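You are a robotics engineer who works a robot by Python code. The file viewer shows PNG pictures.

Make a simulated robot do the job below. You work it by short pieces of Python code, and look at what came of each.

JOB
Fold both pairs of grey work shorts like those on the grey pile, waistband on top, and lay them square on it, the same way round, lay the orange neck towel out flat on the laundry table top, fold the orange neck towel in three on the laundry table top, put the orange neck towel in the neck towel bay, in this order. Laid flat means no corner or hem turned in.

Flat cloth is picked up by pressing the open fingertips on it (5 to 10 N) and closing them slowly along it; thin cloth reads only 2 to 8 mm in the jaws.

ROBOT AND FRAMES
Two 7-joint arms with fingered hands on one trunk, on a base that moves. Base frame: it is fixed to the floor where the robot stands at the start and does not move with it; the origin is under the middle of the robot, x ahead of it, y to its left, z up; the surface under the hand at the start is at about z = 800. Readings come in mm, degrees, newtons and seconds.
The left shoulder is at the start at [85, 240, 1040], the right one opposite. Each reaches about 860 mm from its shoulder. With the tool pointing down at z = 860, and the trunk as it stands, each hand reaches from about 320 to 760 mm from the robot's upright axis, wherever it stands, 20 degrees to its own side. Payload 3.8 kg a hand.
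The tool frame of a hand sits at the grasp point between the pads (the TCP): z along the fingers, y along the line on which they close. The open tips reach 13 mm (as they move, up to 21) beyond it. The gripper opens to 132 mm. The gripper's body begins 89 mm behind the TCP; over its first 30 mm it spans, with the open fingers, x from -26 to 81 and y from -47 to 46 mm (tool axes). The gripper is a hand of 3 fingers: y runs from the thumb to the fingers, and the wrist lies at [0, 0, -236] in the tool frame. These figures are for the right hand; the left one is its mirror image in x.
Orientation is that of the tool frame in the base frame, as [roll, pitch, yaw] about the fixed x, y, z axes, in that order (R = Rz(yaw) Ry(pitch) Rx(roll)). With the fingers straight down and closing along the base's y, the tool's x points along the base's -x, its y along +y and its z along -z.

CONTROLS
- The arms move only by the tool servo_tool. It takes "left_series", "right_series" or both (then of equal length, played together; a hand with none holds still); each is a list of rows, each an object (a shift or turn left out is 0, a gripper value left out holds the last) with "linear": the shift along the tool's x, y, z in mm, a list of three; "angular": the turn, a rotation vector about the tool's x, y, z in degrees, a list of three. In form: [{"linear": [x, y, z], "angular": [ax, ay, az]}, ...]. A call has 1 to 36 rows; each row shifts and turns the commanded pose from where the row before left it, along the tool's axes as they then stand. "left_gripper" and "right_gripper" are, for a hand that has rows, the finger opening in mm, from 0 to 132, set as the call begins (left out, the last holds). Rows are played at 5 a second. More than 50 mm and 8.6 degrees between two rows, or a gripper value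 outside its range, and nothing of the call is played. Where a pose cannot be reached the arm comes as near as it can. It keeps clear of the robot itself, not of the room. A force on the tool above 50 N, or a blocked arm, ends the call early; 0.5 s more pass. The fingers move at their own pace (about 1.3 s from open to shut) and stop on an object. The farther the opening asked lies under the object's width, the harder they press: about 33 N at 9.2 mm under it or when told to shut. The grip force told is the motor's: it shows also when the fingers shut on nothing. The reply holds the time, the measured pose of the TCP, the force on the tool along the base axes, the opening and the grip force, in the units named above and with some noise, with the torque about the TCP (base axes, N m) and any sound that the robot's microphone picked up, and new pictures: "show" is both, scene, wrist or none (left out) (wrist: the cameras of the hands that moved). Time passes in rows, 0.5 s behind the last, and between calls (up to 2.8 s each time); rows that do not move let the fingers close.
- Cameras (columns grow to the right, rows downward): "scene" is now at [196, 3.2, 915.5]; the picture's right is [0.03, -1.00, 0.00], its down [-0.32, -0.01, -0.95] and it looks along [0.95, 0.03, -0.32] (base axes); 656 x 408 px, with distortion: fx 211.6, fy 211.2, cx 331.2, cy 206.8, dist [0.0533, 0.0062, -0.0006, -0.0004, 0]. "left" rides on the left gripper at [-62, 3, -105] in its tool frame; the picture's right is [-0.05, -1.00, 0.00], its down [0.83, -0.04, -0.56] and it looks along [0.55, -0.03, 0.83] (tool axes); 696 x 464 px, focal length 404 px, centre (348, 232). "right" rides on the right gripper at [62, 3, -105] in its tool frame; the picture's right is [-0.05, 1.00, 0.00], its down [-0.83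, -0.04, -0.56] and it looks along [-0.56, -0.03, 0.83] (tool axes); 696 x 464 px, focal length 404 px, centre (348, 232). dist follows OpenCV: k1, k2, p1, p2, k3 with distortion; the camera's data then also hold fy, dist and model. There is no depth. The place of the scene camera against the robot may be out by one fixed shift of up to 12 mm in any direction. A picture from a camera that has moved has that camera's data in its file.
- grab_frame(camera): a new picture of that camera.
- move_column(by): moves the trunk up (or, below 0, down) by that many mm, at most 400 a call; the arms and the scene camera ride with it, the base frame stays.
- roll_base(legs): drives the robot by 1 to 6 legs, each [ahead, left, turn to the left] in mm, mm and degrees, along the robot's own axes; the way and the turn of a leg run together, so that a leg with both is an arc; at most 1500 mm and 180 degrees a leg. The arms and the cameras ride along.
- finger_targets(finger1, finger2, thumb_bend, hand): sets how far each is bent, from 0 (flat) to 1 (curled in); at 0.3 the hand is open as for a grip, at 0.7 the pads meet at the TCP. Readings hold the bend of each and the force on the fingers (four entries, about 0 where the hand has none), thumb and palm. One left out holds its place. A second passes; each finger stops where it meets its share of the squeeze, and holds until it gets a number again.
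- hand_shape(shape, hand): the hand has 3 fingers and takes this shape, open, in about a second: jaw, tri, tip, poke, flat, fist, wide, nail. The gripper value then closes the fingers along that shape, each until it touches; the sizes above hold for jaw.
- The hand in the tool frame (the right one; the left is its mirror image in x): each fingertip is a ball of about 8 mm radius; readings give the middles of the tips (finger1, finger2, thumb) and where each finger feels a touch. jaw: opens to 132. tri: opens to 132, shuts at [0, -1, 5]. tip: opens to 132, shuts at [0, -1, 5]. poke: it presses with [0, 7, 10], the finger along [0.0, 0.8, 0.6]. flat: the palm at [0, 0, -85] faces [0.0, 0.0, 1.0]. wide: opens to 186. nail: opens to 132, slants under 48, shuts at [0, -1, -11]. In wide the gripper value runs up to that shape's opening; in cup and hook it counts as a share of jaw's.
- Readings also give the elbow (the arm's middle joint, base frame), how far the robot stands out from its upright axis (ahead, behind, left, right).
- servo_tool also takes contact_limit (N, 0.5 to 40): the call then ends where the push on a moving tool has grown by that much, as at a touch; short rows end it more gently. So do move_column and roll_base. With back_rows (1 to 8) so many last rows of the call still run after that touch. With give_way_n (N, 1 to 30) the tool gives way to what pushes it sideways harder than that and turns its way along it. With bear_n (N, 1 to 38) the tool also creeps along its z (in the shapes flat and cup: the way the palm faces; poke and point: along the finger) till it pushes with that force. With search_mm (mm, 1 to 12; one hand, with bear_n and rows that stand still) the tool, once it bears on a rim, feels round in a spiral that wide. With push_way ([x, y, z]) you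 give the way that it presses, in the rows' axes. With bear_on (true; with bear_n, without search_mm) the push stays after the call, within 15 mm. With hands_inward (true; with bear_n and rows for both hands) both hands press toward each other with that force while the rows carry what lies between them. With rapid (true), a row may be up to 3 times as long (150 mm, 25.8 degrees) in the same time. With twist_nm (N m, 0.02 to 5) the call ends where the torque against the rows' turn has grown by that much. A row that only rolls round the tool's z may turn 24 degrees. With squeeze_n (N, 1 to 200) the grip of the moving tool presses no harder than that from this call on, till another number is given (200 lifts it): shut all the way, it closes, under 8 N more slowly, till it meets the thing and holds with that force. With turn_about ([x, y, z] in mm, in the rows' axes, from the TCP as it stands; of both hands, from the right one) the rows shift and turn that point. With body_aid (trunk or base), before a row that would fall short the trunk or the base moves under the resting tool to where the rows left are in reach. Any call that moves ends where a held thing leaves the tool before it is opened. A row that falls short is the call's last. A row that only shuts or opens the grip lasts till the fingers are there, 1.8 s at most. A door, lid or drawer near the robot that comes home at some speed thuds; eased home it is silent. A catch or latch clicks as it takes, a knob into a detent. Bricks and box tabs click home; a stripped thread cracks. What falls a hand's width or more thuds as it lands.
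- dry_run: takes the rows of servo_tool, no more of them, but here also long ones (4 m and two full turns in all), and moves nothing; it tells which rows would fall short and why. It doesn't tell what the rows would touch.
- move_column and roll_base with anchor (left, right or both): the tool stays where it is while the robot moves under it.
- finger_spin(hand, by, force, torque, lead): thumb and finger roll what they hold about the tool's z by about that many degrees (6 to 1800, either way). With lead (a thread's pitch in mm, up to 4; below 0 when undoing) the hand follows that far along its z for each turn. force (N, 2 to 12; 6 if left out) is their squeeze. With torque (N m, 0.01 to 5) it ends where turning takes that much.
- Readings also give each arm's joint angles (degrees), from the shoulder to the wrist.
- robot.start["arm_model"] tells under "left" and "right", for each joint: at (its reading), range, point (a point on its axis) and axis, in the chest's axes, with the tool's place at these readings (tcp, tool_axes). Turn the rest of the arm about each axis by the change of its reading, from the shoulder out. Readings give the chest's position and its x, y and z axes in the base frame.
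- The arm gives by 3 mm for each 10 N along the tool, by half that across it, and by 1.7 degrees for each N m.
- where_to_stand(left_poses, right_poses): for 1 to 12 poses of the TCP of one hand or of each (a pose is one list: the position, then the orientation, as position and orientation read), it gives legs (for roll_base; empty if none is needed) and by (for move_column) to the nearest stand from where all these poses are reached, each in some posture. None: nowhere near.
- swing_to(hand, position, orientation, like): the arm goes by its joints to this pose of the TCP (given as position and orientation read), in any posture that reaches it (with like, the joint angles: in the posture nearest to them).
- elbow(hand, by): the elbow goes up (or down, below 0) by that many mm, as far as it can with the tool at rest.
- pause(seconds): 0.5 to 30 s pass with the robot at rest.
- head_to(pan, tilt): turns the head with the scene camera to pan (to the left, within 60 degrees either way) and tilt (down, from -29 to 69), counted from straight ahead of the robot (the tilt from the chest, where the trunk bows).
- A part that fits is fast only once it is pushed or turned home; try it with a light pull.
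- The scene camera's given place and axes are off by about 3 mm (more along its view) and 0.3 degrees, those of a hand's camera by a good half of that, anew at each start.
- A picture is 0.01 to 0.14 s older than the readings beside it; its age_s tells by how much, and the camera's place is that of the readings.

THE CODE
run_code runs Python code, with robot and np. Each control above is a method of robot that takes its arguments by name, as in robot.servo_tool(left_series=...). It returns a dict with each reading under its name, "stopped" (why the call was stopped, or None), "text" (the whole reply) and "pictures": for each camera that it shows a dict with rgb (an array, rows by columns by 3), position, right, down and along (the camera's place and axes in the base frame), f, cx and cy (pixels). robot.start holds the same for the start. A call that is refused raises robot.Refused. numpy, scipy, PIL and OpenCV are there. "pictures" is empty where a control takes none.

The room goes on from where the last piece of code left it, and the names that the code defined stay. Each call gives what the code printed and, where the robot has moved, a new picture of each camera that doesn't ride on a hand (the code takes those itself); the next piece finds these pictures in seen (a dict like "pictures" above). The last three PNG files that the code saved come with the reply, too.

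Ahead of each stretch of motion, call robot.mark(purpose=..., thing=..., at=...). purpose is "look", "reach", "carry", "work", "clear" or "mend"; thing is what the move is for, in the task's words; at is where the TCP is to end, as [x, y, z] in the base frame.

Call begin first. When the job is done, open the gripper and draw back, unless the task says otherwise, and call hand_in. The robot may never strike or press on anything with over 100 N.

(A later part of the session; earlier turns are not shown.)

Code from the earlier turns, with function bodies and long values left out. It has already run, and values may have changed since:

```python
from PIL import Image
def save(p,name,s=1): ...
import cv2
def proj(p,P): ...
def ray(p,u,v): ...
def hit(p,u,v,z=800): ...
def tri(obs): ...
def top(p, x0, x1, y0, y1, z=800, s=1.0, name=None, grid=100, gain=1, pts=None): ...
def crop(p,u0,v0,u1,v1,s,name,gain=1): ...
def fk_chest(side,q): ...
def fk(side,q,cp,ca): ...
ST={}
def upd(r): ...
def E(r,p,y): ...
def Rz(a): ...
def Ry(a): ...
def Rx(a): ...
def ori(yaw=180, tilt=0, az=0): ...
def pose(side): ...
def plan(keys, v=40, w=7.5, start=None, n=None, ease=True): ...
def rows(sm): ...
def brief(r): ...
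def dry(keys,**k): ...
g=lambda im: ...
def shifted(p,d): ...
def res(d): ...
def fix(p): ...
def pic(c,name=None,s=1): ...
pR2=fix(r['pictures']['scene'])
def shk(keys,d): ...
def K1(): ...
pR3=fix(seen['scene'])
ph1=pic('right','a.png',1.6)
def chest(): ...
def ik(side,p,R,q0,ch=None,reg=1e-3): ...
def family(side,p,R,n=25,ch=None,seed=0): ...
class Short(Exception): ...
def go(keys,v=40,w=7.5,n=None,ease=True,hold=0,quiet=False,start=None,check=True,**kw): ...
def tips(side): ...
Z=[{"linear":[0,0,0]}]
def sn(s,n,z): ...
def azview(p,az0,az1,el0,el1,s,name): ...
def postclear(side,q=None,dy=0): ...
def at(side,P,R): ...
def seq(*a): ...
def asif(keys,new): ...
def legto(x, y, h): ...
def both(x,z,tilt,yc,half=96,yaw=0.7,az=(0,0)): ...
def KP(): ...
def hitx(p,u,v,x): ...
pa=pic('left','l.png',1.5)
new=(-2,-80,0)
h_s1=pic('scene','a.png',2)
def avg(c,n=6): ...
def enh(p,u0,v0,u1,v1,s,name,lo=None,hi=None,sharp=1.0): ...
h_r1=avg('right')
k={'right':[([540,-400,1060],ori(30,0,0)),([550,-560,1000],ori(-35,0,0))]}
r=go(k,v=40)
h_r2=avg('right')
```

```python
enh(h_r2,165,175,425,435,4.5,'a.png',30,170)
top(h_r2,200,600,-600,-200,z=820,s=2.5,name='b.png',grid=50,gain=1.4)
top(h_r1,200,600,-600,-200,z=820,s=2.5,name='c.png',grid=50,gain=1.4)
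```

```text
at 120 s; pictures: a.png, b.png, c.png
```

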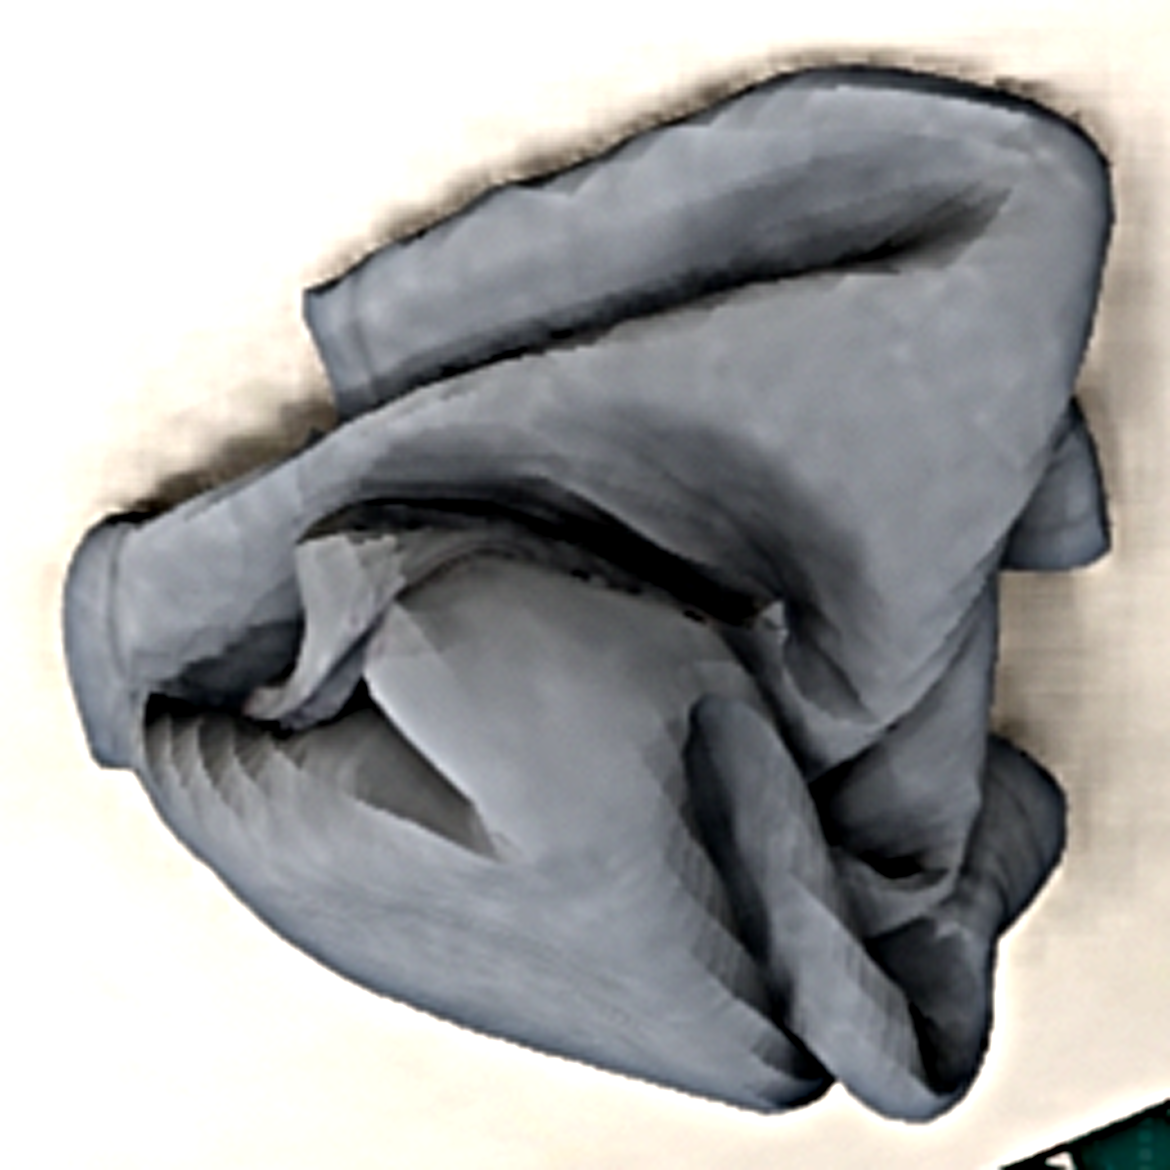

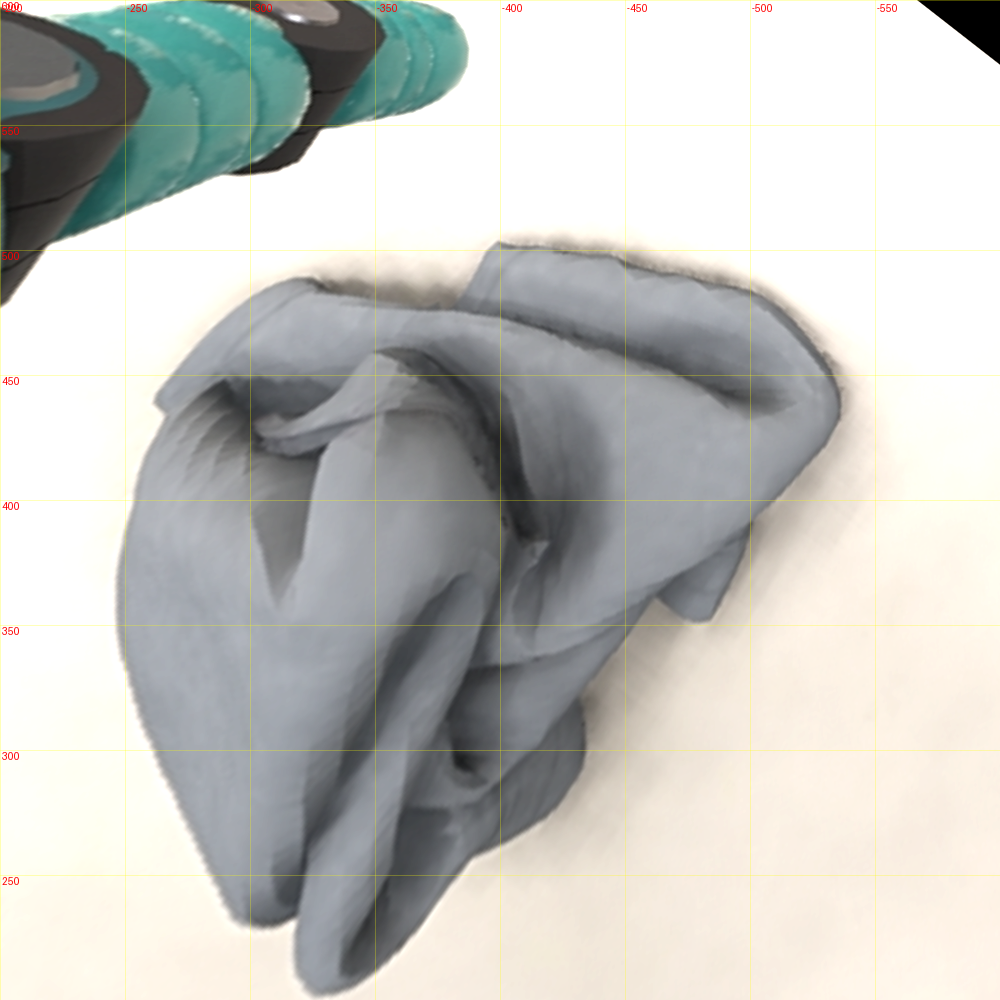

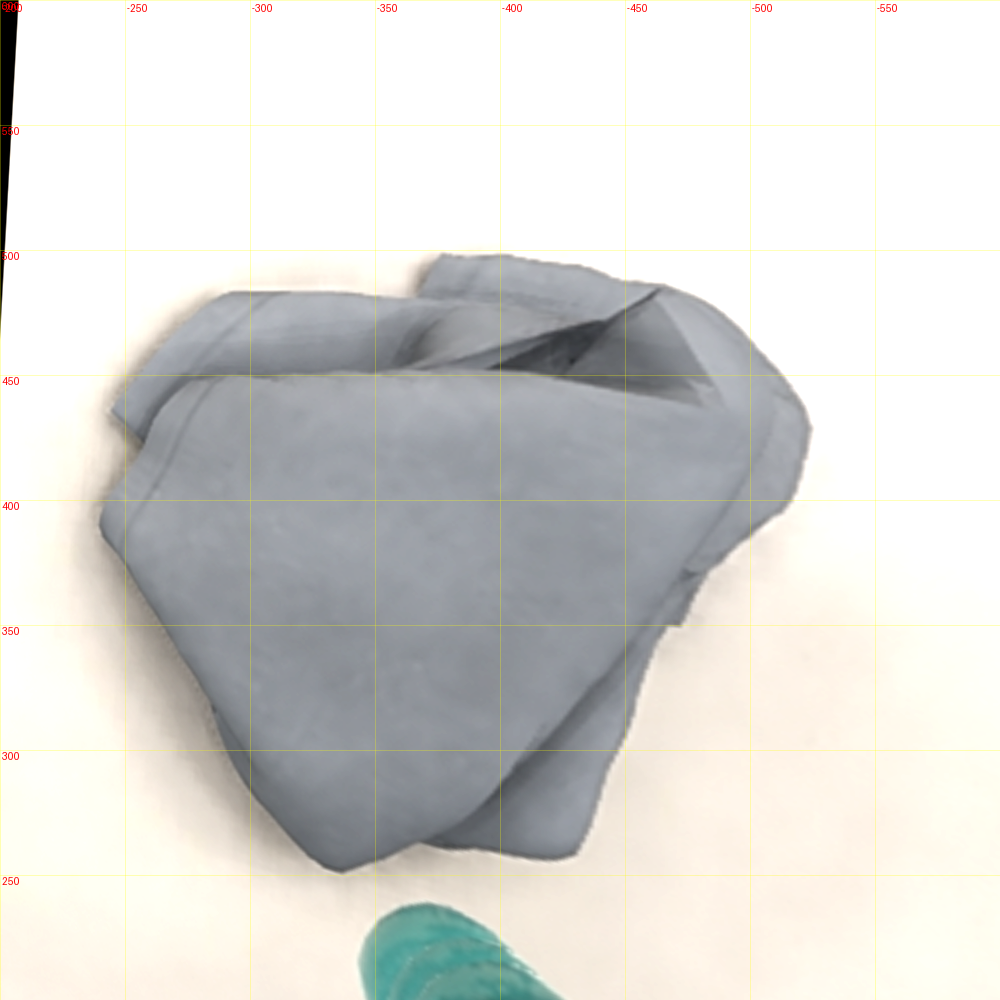

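```python
h_r2=avg('right',12)
enh(h_r2,360,250,430,390,8,'a.png',40,150,sharp=1.5)
enh(pR2,335,215,415,350,8,'b.png',30,130,sharp=1.5)
print(tri([(h_r2,165+1108/4.5,175+552/4.5),(h_r1,150+517/4,45+893/4),(pR2,220+788/5,190+345/5)]))
print(tri([(h_r2,165+303/4.5,175+290/4.5),(h_r1,150+1027/4,45+586/4)]))
```

```text
(array([ 346.1989599 , -478.99106598,  810.94836025]), [array([-2.1, -1.6]), array([-1.3, -0.2]), array([ 0.7, -0.8])])
(array([ 499.56821897, -386.76966869,  803.75913451]), [array([-2., -1.]), array([-1.7,  0.7])])
at 120 s; pictures: a.png, b.png
```

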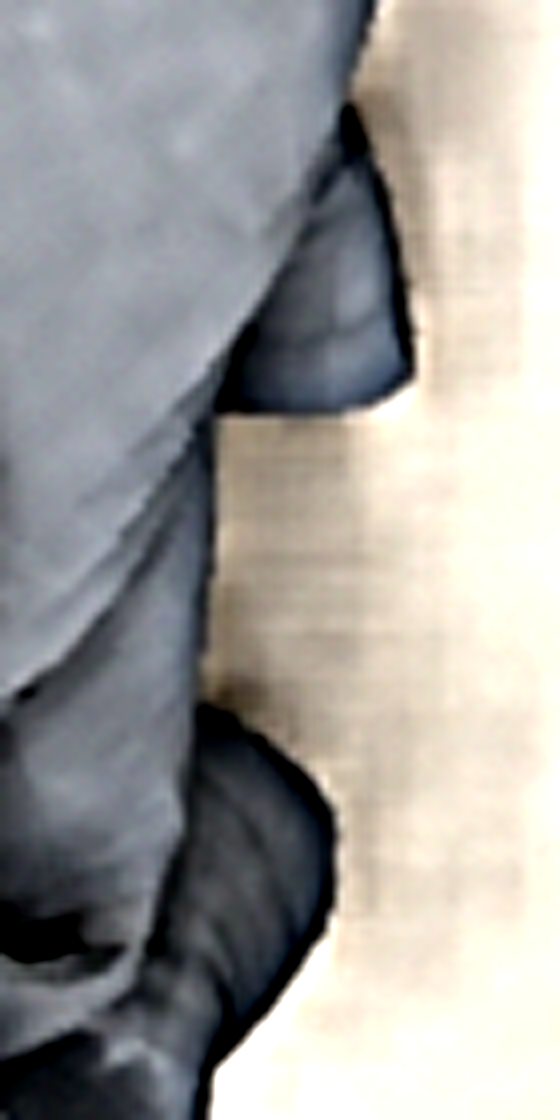

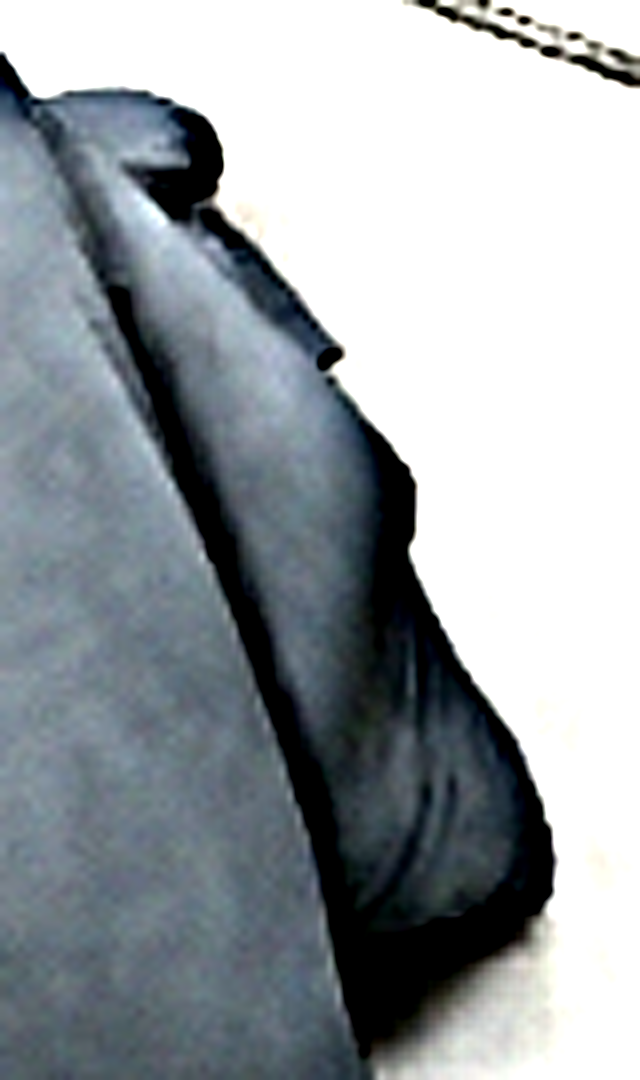

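```python
print([hit(pR2,335+u/8,215+v/8,811).round() for u,v in [(343,352),(290,290),(250,245),(205,207)]])
print([hit(h_r2,360+u/8,250+v/8,811).round() for u,v in [(413,375),(400,260),(380,170),(350,100),(220,410),(240,345),(390,315)]])
print(tri([(pR2,335+553/8,215+880/8),(h_r2,360+335/8,250+860/8)]),tri([(pR2,335+553/8,215+880/8),(h_s1,985/2,552/2)]))
enh(h_s1,400,170,510,300,8,'a.png',20,110,sharp=1.5)
enh(pR3,330,90,460,240,7,'b.png',20,110,sharp=1.5)
enh(pR3,210,140,400,240,6,'c.png',20,110,sharp=1.5)
```

```text
[array([ 346., -476.,  811.]), array([ 368., -487.,  811.]), array([ 385., -495.,  811.]), array([ 404., -500.,  811.])]
[array([ 344., -480.,  811.]), array([ 360., -489.,  811.]), array([ 374., -495.,  811.]), array([ 385., -498.,  811.]), array([ 354., -458.,  811.]), array([ 361., -466.,  811.]), array([ 354., -484.,  811.])]
(array([ 253.6819571 , -408.80447916,  790.75059904]), [array([ 1.8, -0.4]), array([-2. , -0.7])]) (array([ 252.06738525, -398.06309272,  801.73766683]), [array([0.1, 0. ]), array([-0.2, -0.1])])
at 120 s; pictures: a.png, b.png, c.png
```

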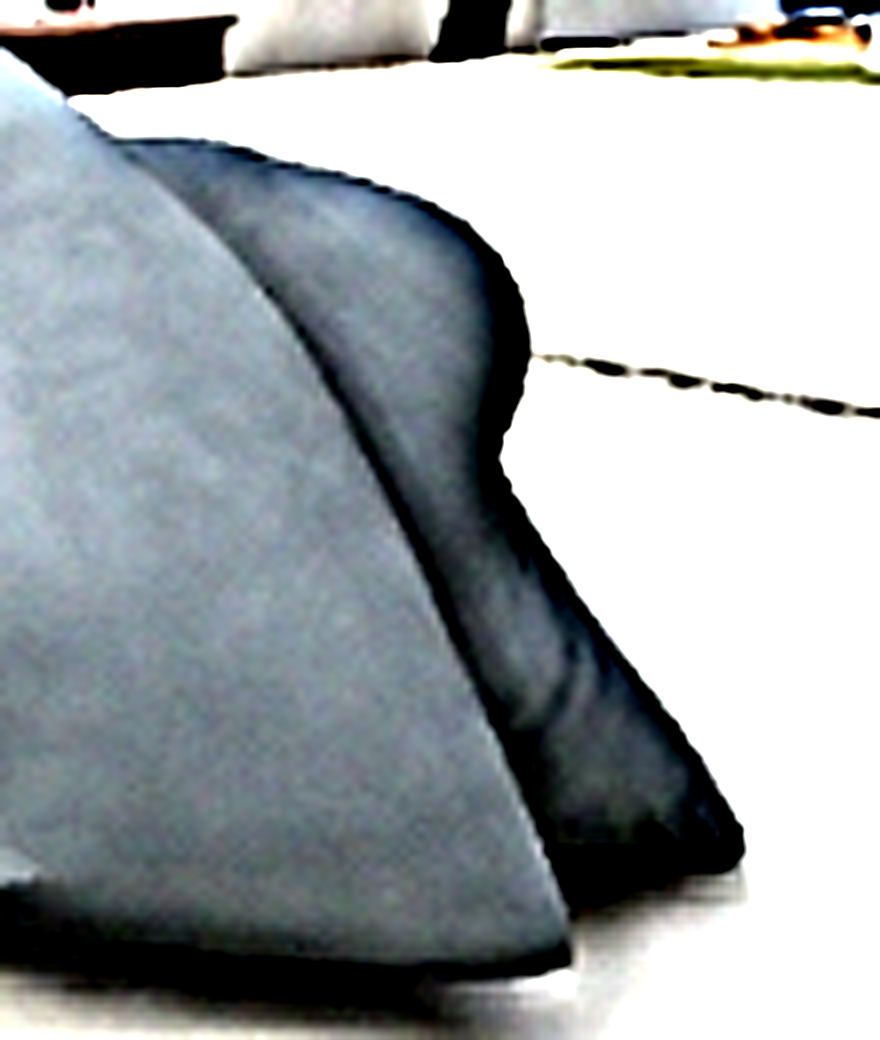

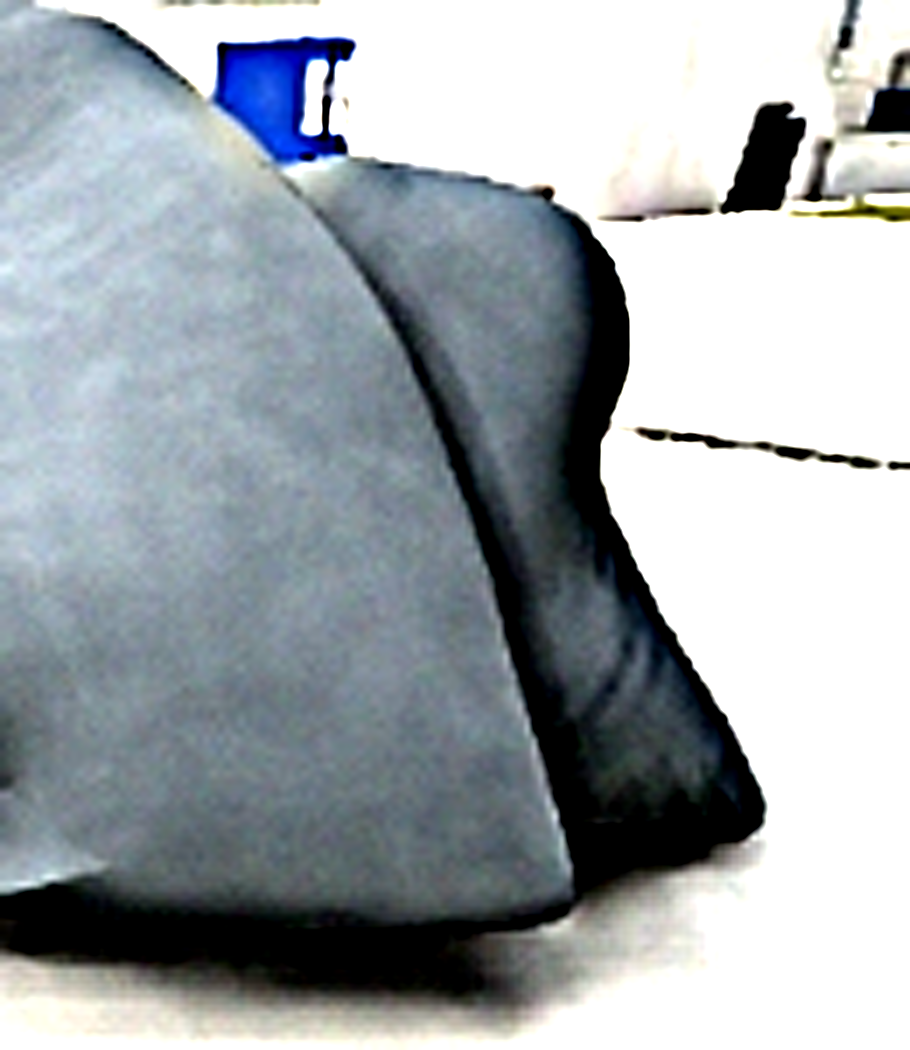

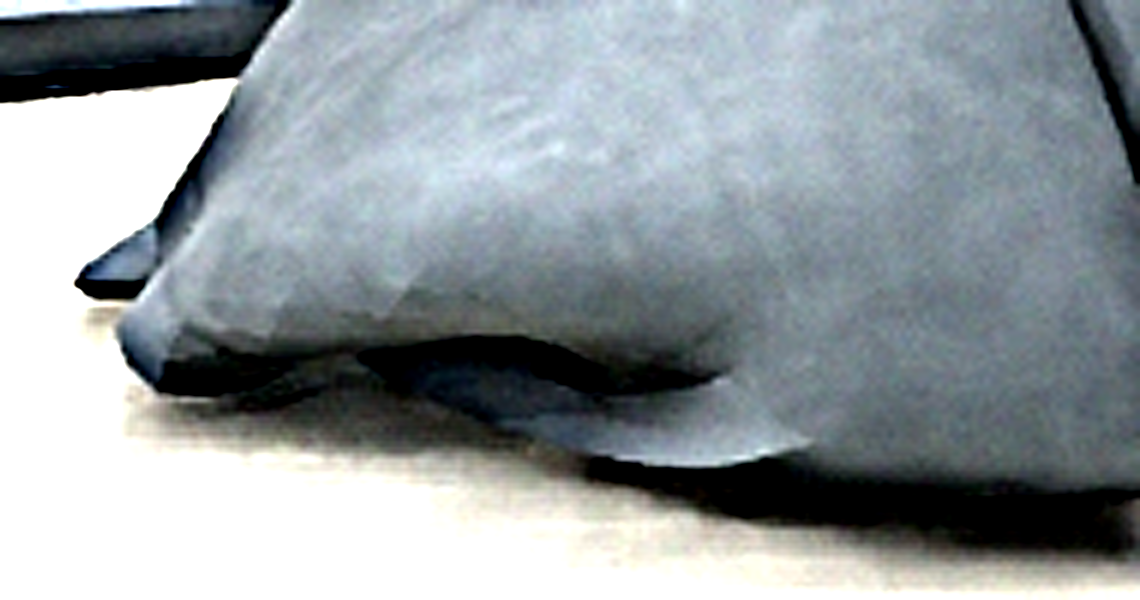

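```python
h_s2=avg('scene',16)
enh(h_s2,430,200,510,300,10,'a.png',25,85,sharp=1.0)
enh(h_r2,360,325,420,410,12,'b.png',35,110,sharp=1.0)
enh(pR2,365,290,415,345,16,'c.png',35,100,sharp=1.0)
```

```text
at 120 s; pictures: a.png, b.png, c.png
```

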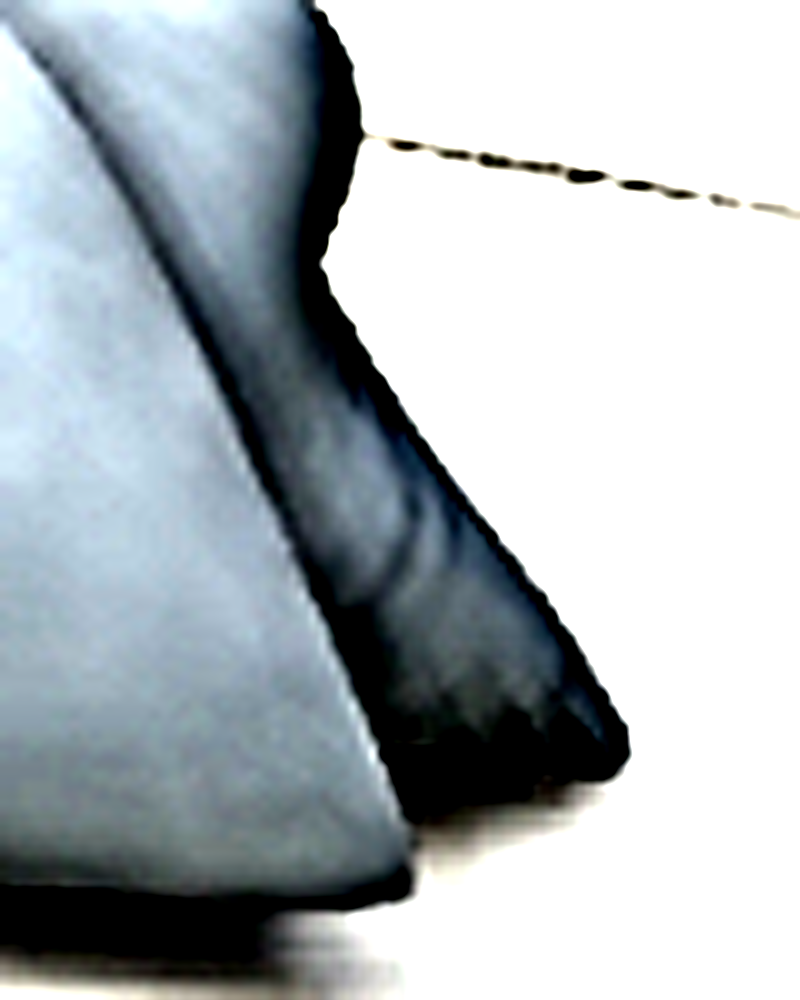

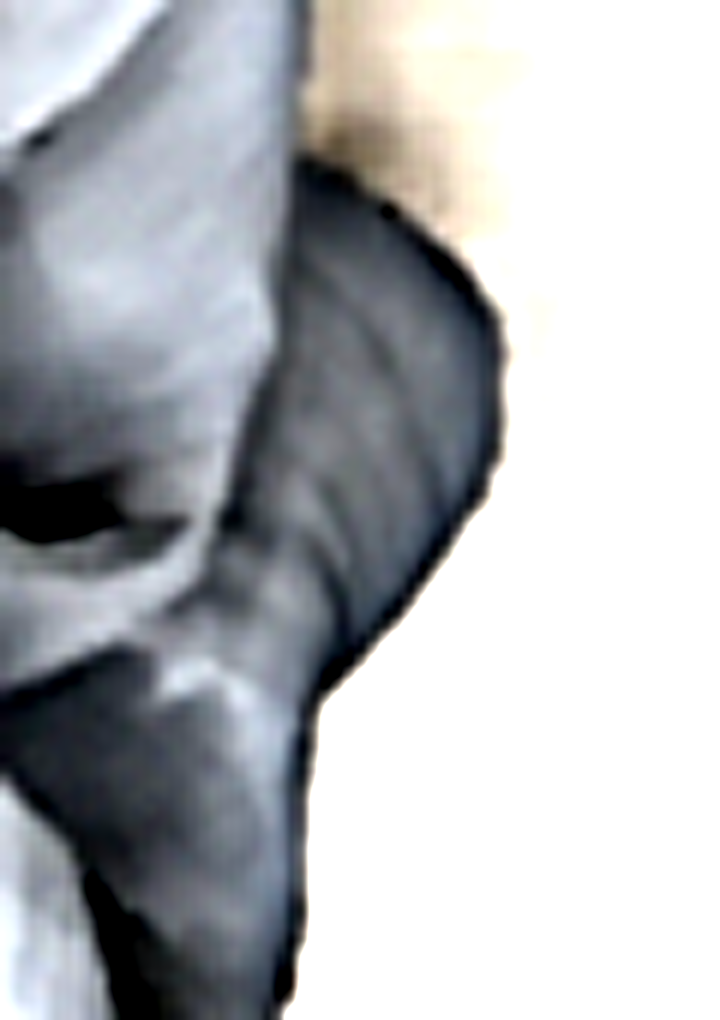

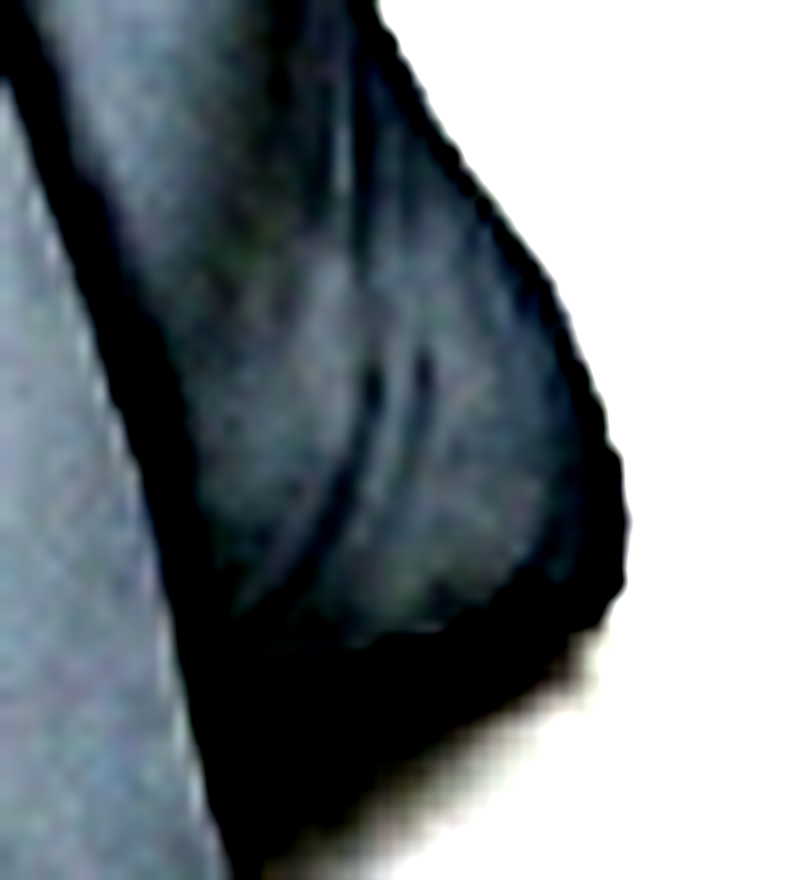

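```python
print(tri([(h_s2,471,252),(pR2,388.4,313.7),(h_r2,388.7,375)]))
print('hump',tri([(h_s2,465.5,212),(pR2,220+828/5,190+445/5),(h_r1,150+178/4,45+793/4)]))
print('legtip',tri([(h_s2,471,289),(pR2,220+808/5,190+850/5),(h_r1,150+52/4,45+480/4)]))
print([hit(h_r2,360+u/12,325+v/12,803).round() for u,v in [(300,160),(420,230),(500,340),(495,480)]])
RG=ori(5,12,5)
k={'right':[([420,-500,1000],ori(-10,5,0)),([255,-402,900],RG),([264,-400,820],RG)]}
for y0 in (20,60):
    kk=asif(k,(-5,y0,0)); dry(kk)
    q=np.array(ST['right_joint angles'])
    for P,R in kk['right']:
        q,e=ik('right',P,R,q,reg=1e-2); print(q.round(),round(e,1),fk('right',q,*chest())[2][3].round(),postclear('right',q,y0+82).round())
```

```text
(array([ 269.50189431, -393.41910409,  817.96902128]), [array([1.7, 3.4]), array([ 3.3, -3.8]), array([-5.4, -0.2])])
hump (array([ 282.90020047, -396.18101006,  863.74639968]), [array([0. , 0.1]), array([ 1.9, -2.2]), array([ 0.7, -3.6])])
legtip (array([ 247.54399417, -337.24656558,  809.66200879]), [array([-1.,  0.]), array([ 0.7, -0.4]), array([-0.3, -0.3])])
[array([ 303., -421.,  803.]), array([ 288., -424.,  803.]), array([ 271., -421.,  803.]), array([ 254., -409.,  803.])]
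13 rows; right hand would fall short: row 10, 11 (row 10: joint 2 at its end (1 is at the shoulder); short by 31.0 mm and 3.0 degrees; another posture of the arm reaches the last pose; with body_aid the robot looks for a place from which the rows are in reach)
right fingertips at the last pose, as now bent (base frame): [[279.0, -570.0, 817.0], [256.0, -572.0, 812.0], [256.0, -435.0, 816.0]]
[ 142.  116.  -94.   96.  103. -103.  111.] 0.0 [ 114. -629. 1139.] 65.0
[130. 147. -90. 144. 104. -86. 110.] 18.4 [ -55. -604. 1100.] 123.0
[ 123.  147. -108.  144.   89.  -68.  107.] 15.7 [ -58. -601. 1110.] 120.0
14 rows; right hand would fall short: row 10, 11, 12 (row 10: joint 2 at its end (1 is at the shoulder); short by 11.0 mm and 1.0 degrees; another posture of the arm reaches the last pose; with body_aid the robot looks for a place from which the rows are in reach)
right fingertips at the last pose, as now bent (base frame): [[279.0, -610.0, 817.0], [255.0, -612.0, 812.0], [256.0, -475.0, 816.0]]
[ 141.  116.  -95.   89.  102. -103.  103.] 0.0 [ 113. -629. 1139.] 98.0
[125. 147. -90. 137. 103. -84. 102.] 26.5 [ -57. -601. 1112.] 149.0
[ 88. 147. -90. 141.  98. -45.  99.] 3.0 [ -37. -572. 1209.] 163.0
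at 120 s; pictures: scene
```

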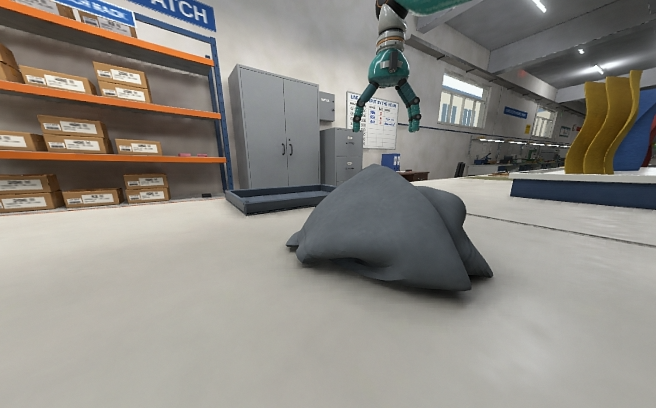

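```python
RG=ori(5,5,5)
new=(0,70,-25)
k={'right':[([275,-402,1010],RG),([262,-402,900],RG),([266,-400,820],RG)]}
kk=asif(k,new); print(kk['right'][0][0]); dry(kk)
q=np.array(ST['right_joint angles'])
for P,R in kk['right']:
    q,e=ik('right',P,R,q,reg=1e-2); print(q.round(),round(e,1),fk('right',q,*chest())[2][3].round())
```

```text
[ 441.52446393 -397.3822256  1010.        ]
15 rows; every row is in reach
right fingertips at the last pose, as now bent (base frame): [[477.0, -451.0, 816.0], [456.0, -463.0, 814.0], [399.0, -338.0, 816.0]]
[144.  98. -90. 112. 114. -96. 106.] 0.0 [ 201. -595. 1177.]
[134. 102. -98. 123. 105. -80. 107.] 0.0 [ 187. -609. 1154.]
[ 125.   99. -103.  125.   95.  -68.  110.] 0.0 [ 206. -606. 1140.]
at 120 s; pictures: scene
```

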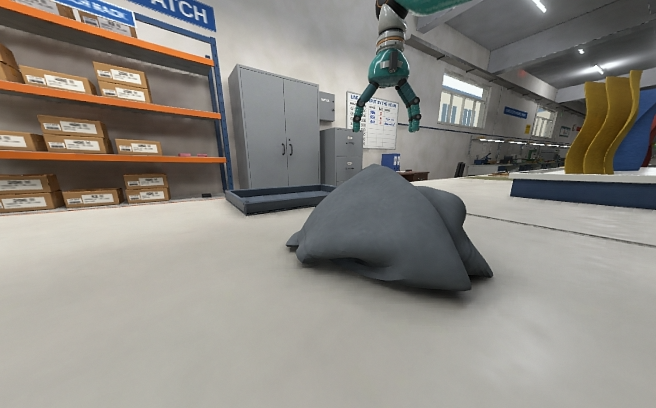

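```python
robot.mark(purpose="reach", thing="second pair of grey work shorts", at=[266,-400,820])
r=upd(robot.roll_base(legs=[[5,152,0]]))
kk=asif({'right':[([275,-402,1010],RG)]},(0,70,-25))
r=go(kk,right_gripper=62); print(postclear('right'))
h_r3=pic('right')
r=upd(robot.roll_base(legs=[[0,0,-24.6]])); brief(r); print(postclear('right'))
r=go({'right':[([260,-402,900],RG)]}); print(postclear('right'))
h_r4=avg('right'); save(h_r4,'r.png',1.6); h_s3=avg('scene'); save(h_s3,'a.png',1.6)
```

```text
t 124.7 stopped None base [2.2, 69.1, -0.5] chest [48.3, 66.6, 1049.6]
  left [524.2, 274.6, 1081.7] [-166.6, 15.1, -158.7] F [0.1, 0.2, -0.5] w 120.6 g 0.1 q [134.1, 81.2, -66.7, 104.3, -74.7, 95.3, -13.0] elb [291.9, 529.4, 1183.8]
  right [446.3, -246.8, 1011.0] [179.9, -4.9, 29.4] F [-0.1, -0.1, -0.5] w 61.9 g 0.1 q [144.1, 97.6, -90.6, 112.6, 114.1, -96.1, 106.2] elb [207.1, -444.9, 1179.9]
   ["right joints allow a turn about the tool's z of: [60.0, -280.0]"]
164.90357896705623
t 126.5 stopped None base [3.7, 66.5, -24.8] chest [43.4, 48.3, 1049.3]
  left [563.9, 40.2, 1082.3] [-166.6, 15.0, 177.0] F [-0.1, -0.5, 0.3] w 120.6 g 0.1 q [134.1, 81.2, -66.7, 104.3, -74.7, 95.3, -13.0] elb [454.2, 366.8, 1181.8]
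  right [279.9, -401.4, 1010.1] [180.0, -4.9, 5.2] F [-0.1, 0.4, 0.4] w 61.9 g 0.0 q [144.1, 97.7, -90.6, 112.6, 114.1, -96.1, 106.2] elb [-17.6, -483.1, 1178.4]
124.06830641572354
t 127.8 stopped None base [3.7, 66.5, -24.8] chest [43.2, 48.1, 1049.3]
  left [563.8, 39.8, 1082.2] [-166.6, 15.0, 177.0] F [-0.3, 0.3, -0.3] w 120.6 g 0.0 q [134.0, 81.3, -66.7, 104.3, -74.7, 95.3, -13.0] elb [454.2, 366.8, 1181.8]
  right [259.8, -403.2, 901.5] [179.9, -4.9, 5.1] F [1.0, 0.2, 0.1] w 61.9 g 0.0 q [131.5, 103.1, -94.7, 124.4, 104.6, -81.0, 107.7] elb [-46.4, -494.4, 1150.2]
   ["right joints allow a turn about the tool's z of: [60.0, -280.0]"]
125.99805124799538
at 128 s; pictures: scene, r.png, a.png
```

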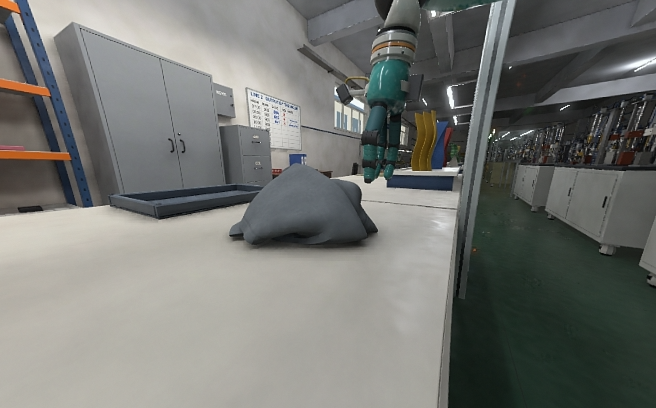

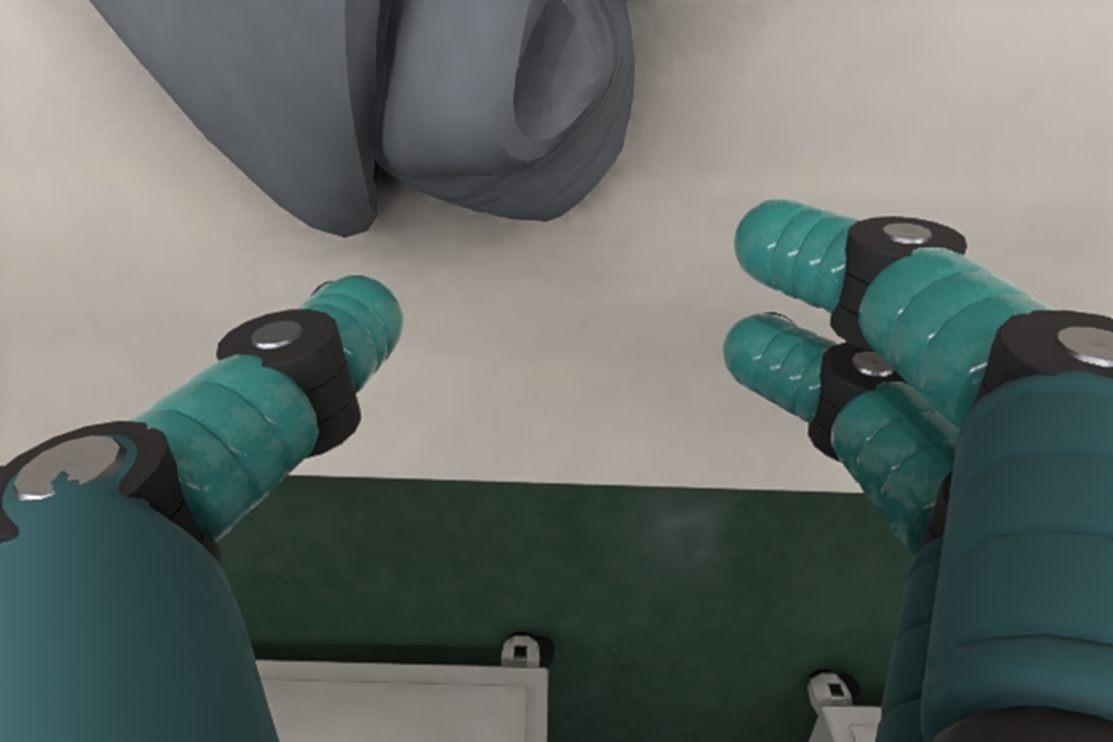

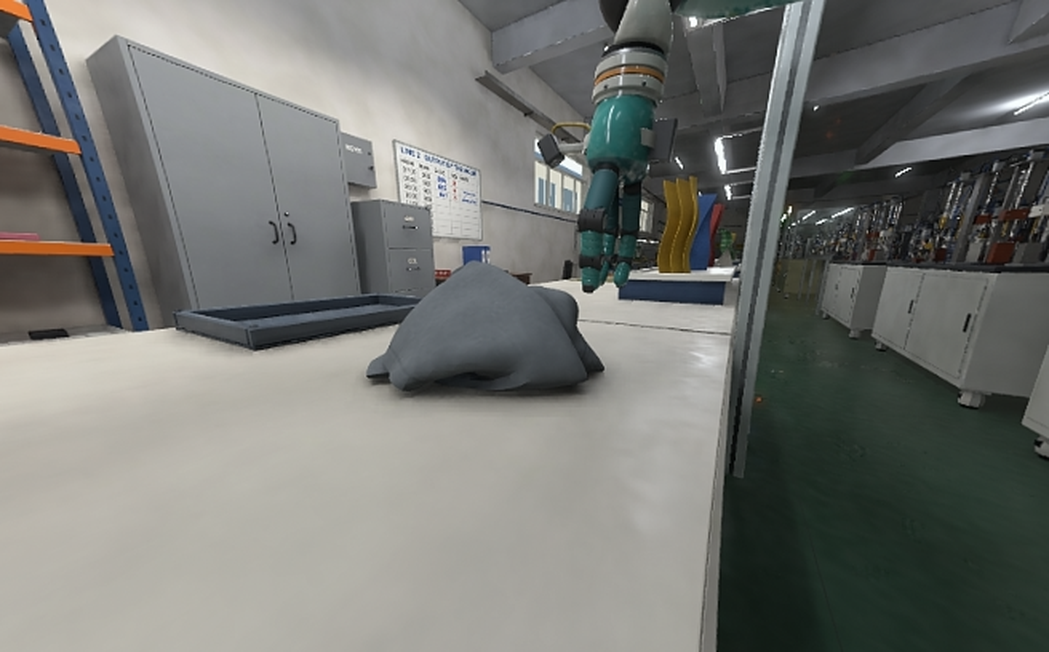

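```python
top(h_r4,200,350,-480,-300,z=808,s=5,name='a.png',grid=20,gain=1.8)
enh(h_r4,180,0,420,160,5,'b.png',30,130,sharp=0.8)
```

```text
at 128 s; pictures: a.png, b.png
```

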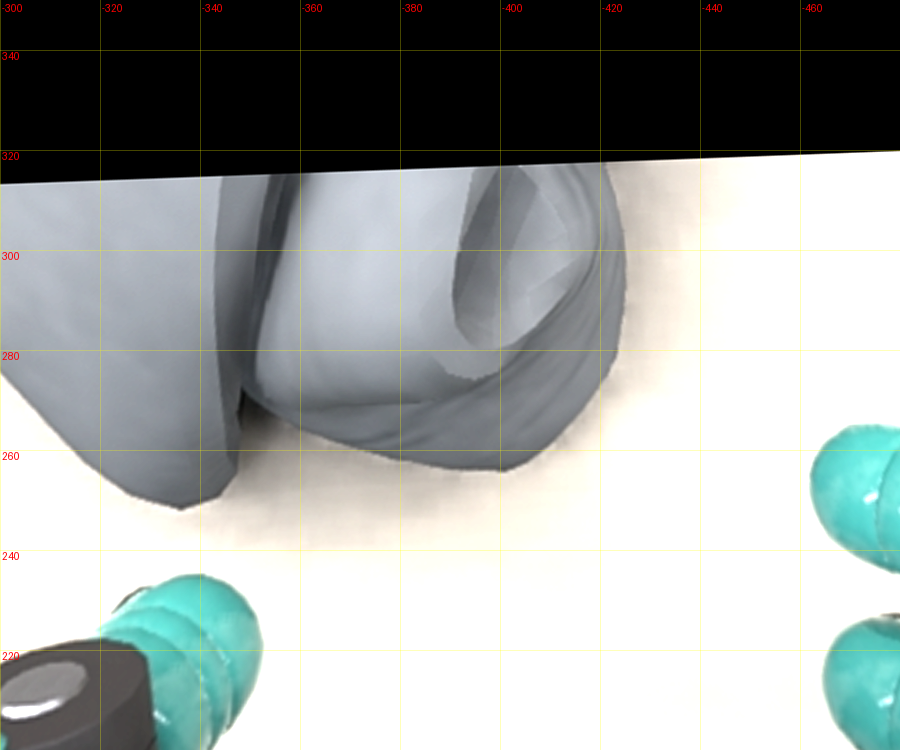

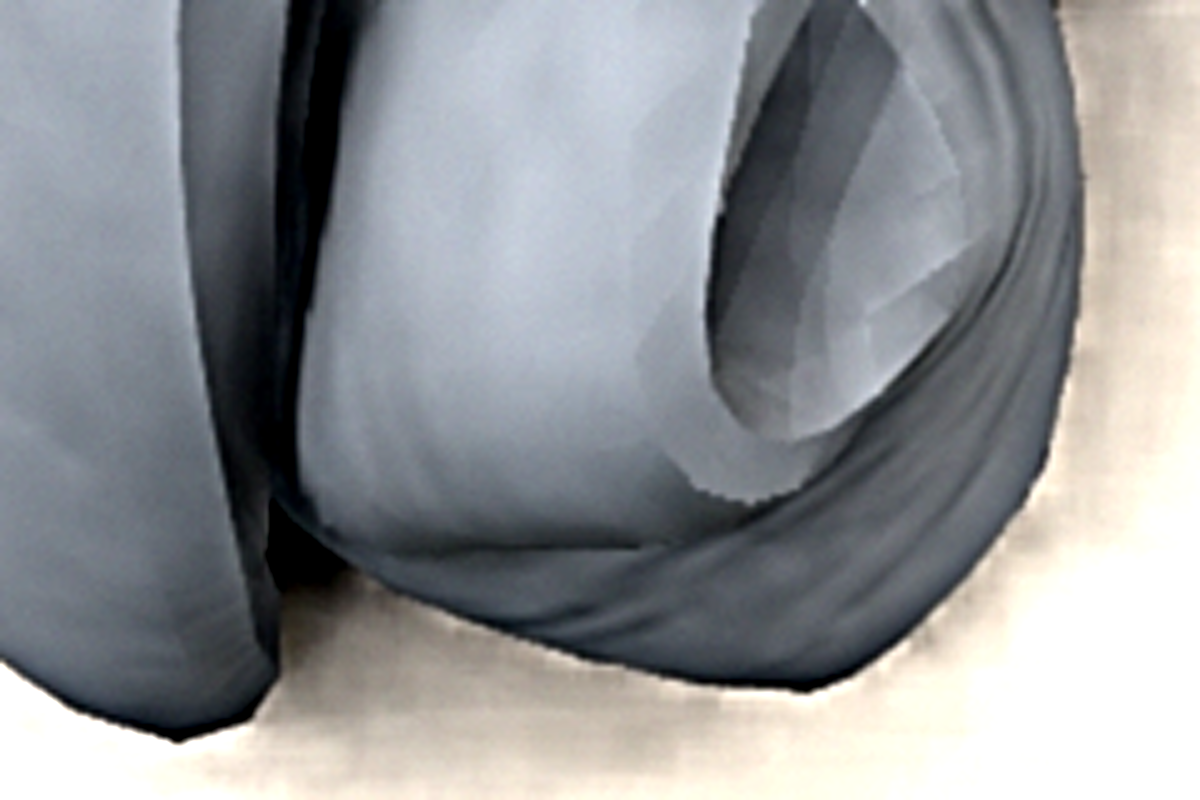

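```python
r=go({'right':[([266,-398,850],RG),([274,-398,820],RG)]},v=18)
save(pic('right'),'a.png',1.2)
r=upd(robot.servo_tool(right_series=Z*5,right_gripper=0,squeeze_n=200)); brief(r); print(tips('right'))
save(pic('right'),'b.png',1.2)
```

```text
t 129.7 stopped None base [3.7, 66.5, -24.8] chest [44.9, 48.2, 1049.4]
  left [563.6, 39.8, 1082.2] [-166.6, 15.0, 177.0] F [-0.3, -0.3, 0.0] w 120.6 g 0.2 q [133.9, 81.3, -66.7, 104.4, -74.7, 95.2, -13.0] elb [454.2, 366.8, 1181.8]
  right [272.9, -397.3, 817.8] [-179.7, -5.2, 4.6] F [-0.6, 0.1, 0.9] w 61.7 g 0.0 q [124.0, 98.1, -102.2, 124.8, 95.2, -67.6, 111.6] elb [-19.1, -496.3, 1137.2]
   ["right joints allow a turn about the tool's z of: [60.0, -280.0]"]
t 131.6 stopped None base [3.7, 66.5, -24.8] chest [45.1, 48.3, 1049.4]
  left [563.7, 39.9, 1082.2] [-166.6, 15.0, 177.0] F [-0.9, -1.8, 0.2] w 120.6 g 0.1 q [133.9, 81.3, -66.7, 104.4, -74.7, 95.2, -13.0] elb [454.2, 366.8, 1181.8]
  right [273.6, -397.8, 819.4] [-179.8, -5.1, 4.8] F [0.4, -0.5, 1.8] w 11.1 g 0.1 q [124.1, 97.9, -102.1, 124.7, 95.3, -67.8, 111.5] elb [-15.8, -494.7, 1136.7]
   ["right joints allow a turn about the tool's z of: [60.0, -280.0]"]
[[ 287.  -409.8  814.7]
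 [ 263.6 -413.5  812.9]
 [ 273.1 -382.   814.6]]
at 132 s; pictures: scene, a.png, b.png
```

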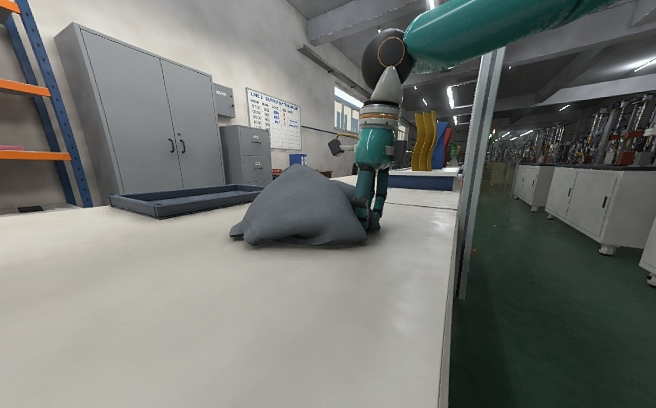

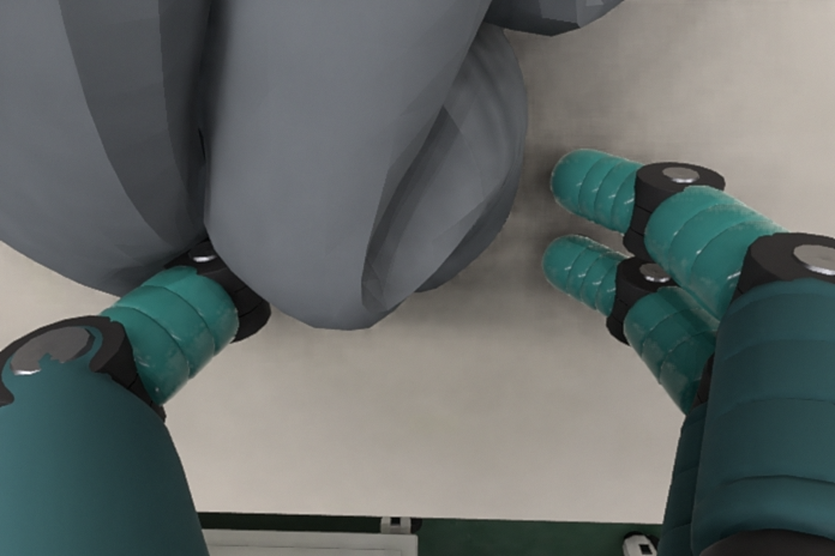

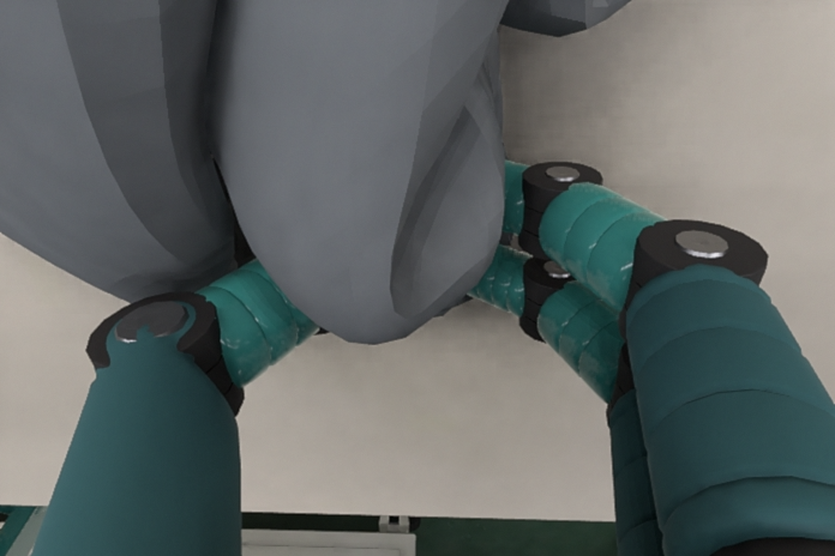

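```python
robot.mark(purpose="work", thing="second pair of grey work shorts", at=[480,-200,1300])
k={'right':[([272,-395,880],RG),([300,-370,1020],ori(30,5,0)),([380,-300,1150],ori(90,15,-10))],
   'left':[(None,None),([560,100,1090],None),([570,190,1090],ori(180,30,-40))]}
r=go(k,v=28); print(postclear('right'))
save(pic('right'),'b.png',1.2)
```

```text
t 135.7 stopped None base [3.7, 66.5, -24.8] chest [44.4, 47.6, 1048.5]
  left [568.9, 190.9, 1089.5] [-159.8, 22.3, -175.9] F [0.4, 0.3, -0.4] w 120.6 g 0.1 q [127.9, 111.7, -61.7, 116.2, -71.0, 87.4, -25.9] elb [353.5, 500.4, 1155.4]
  right [380.2, -299.0, 1148.1] [165.1, 2.8, 90.0] F [0.5, 0.3, -1.5] w 0.0 g 32.9 q [152.1, 72.6, -78.3, 94.0, 114.0, -103.1, 33.7] elb [93.7, -432.9, 1240.3]
   ["left joints allow a turn about the tool's z of: [140.0, -190.0]", "right joints allow a turn about the tool's z of: [140.0, -210.0]"]
164.69364368209492
at 136 s; pictures: scene, b.png
```

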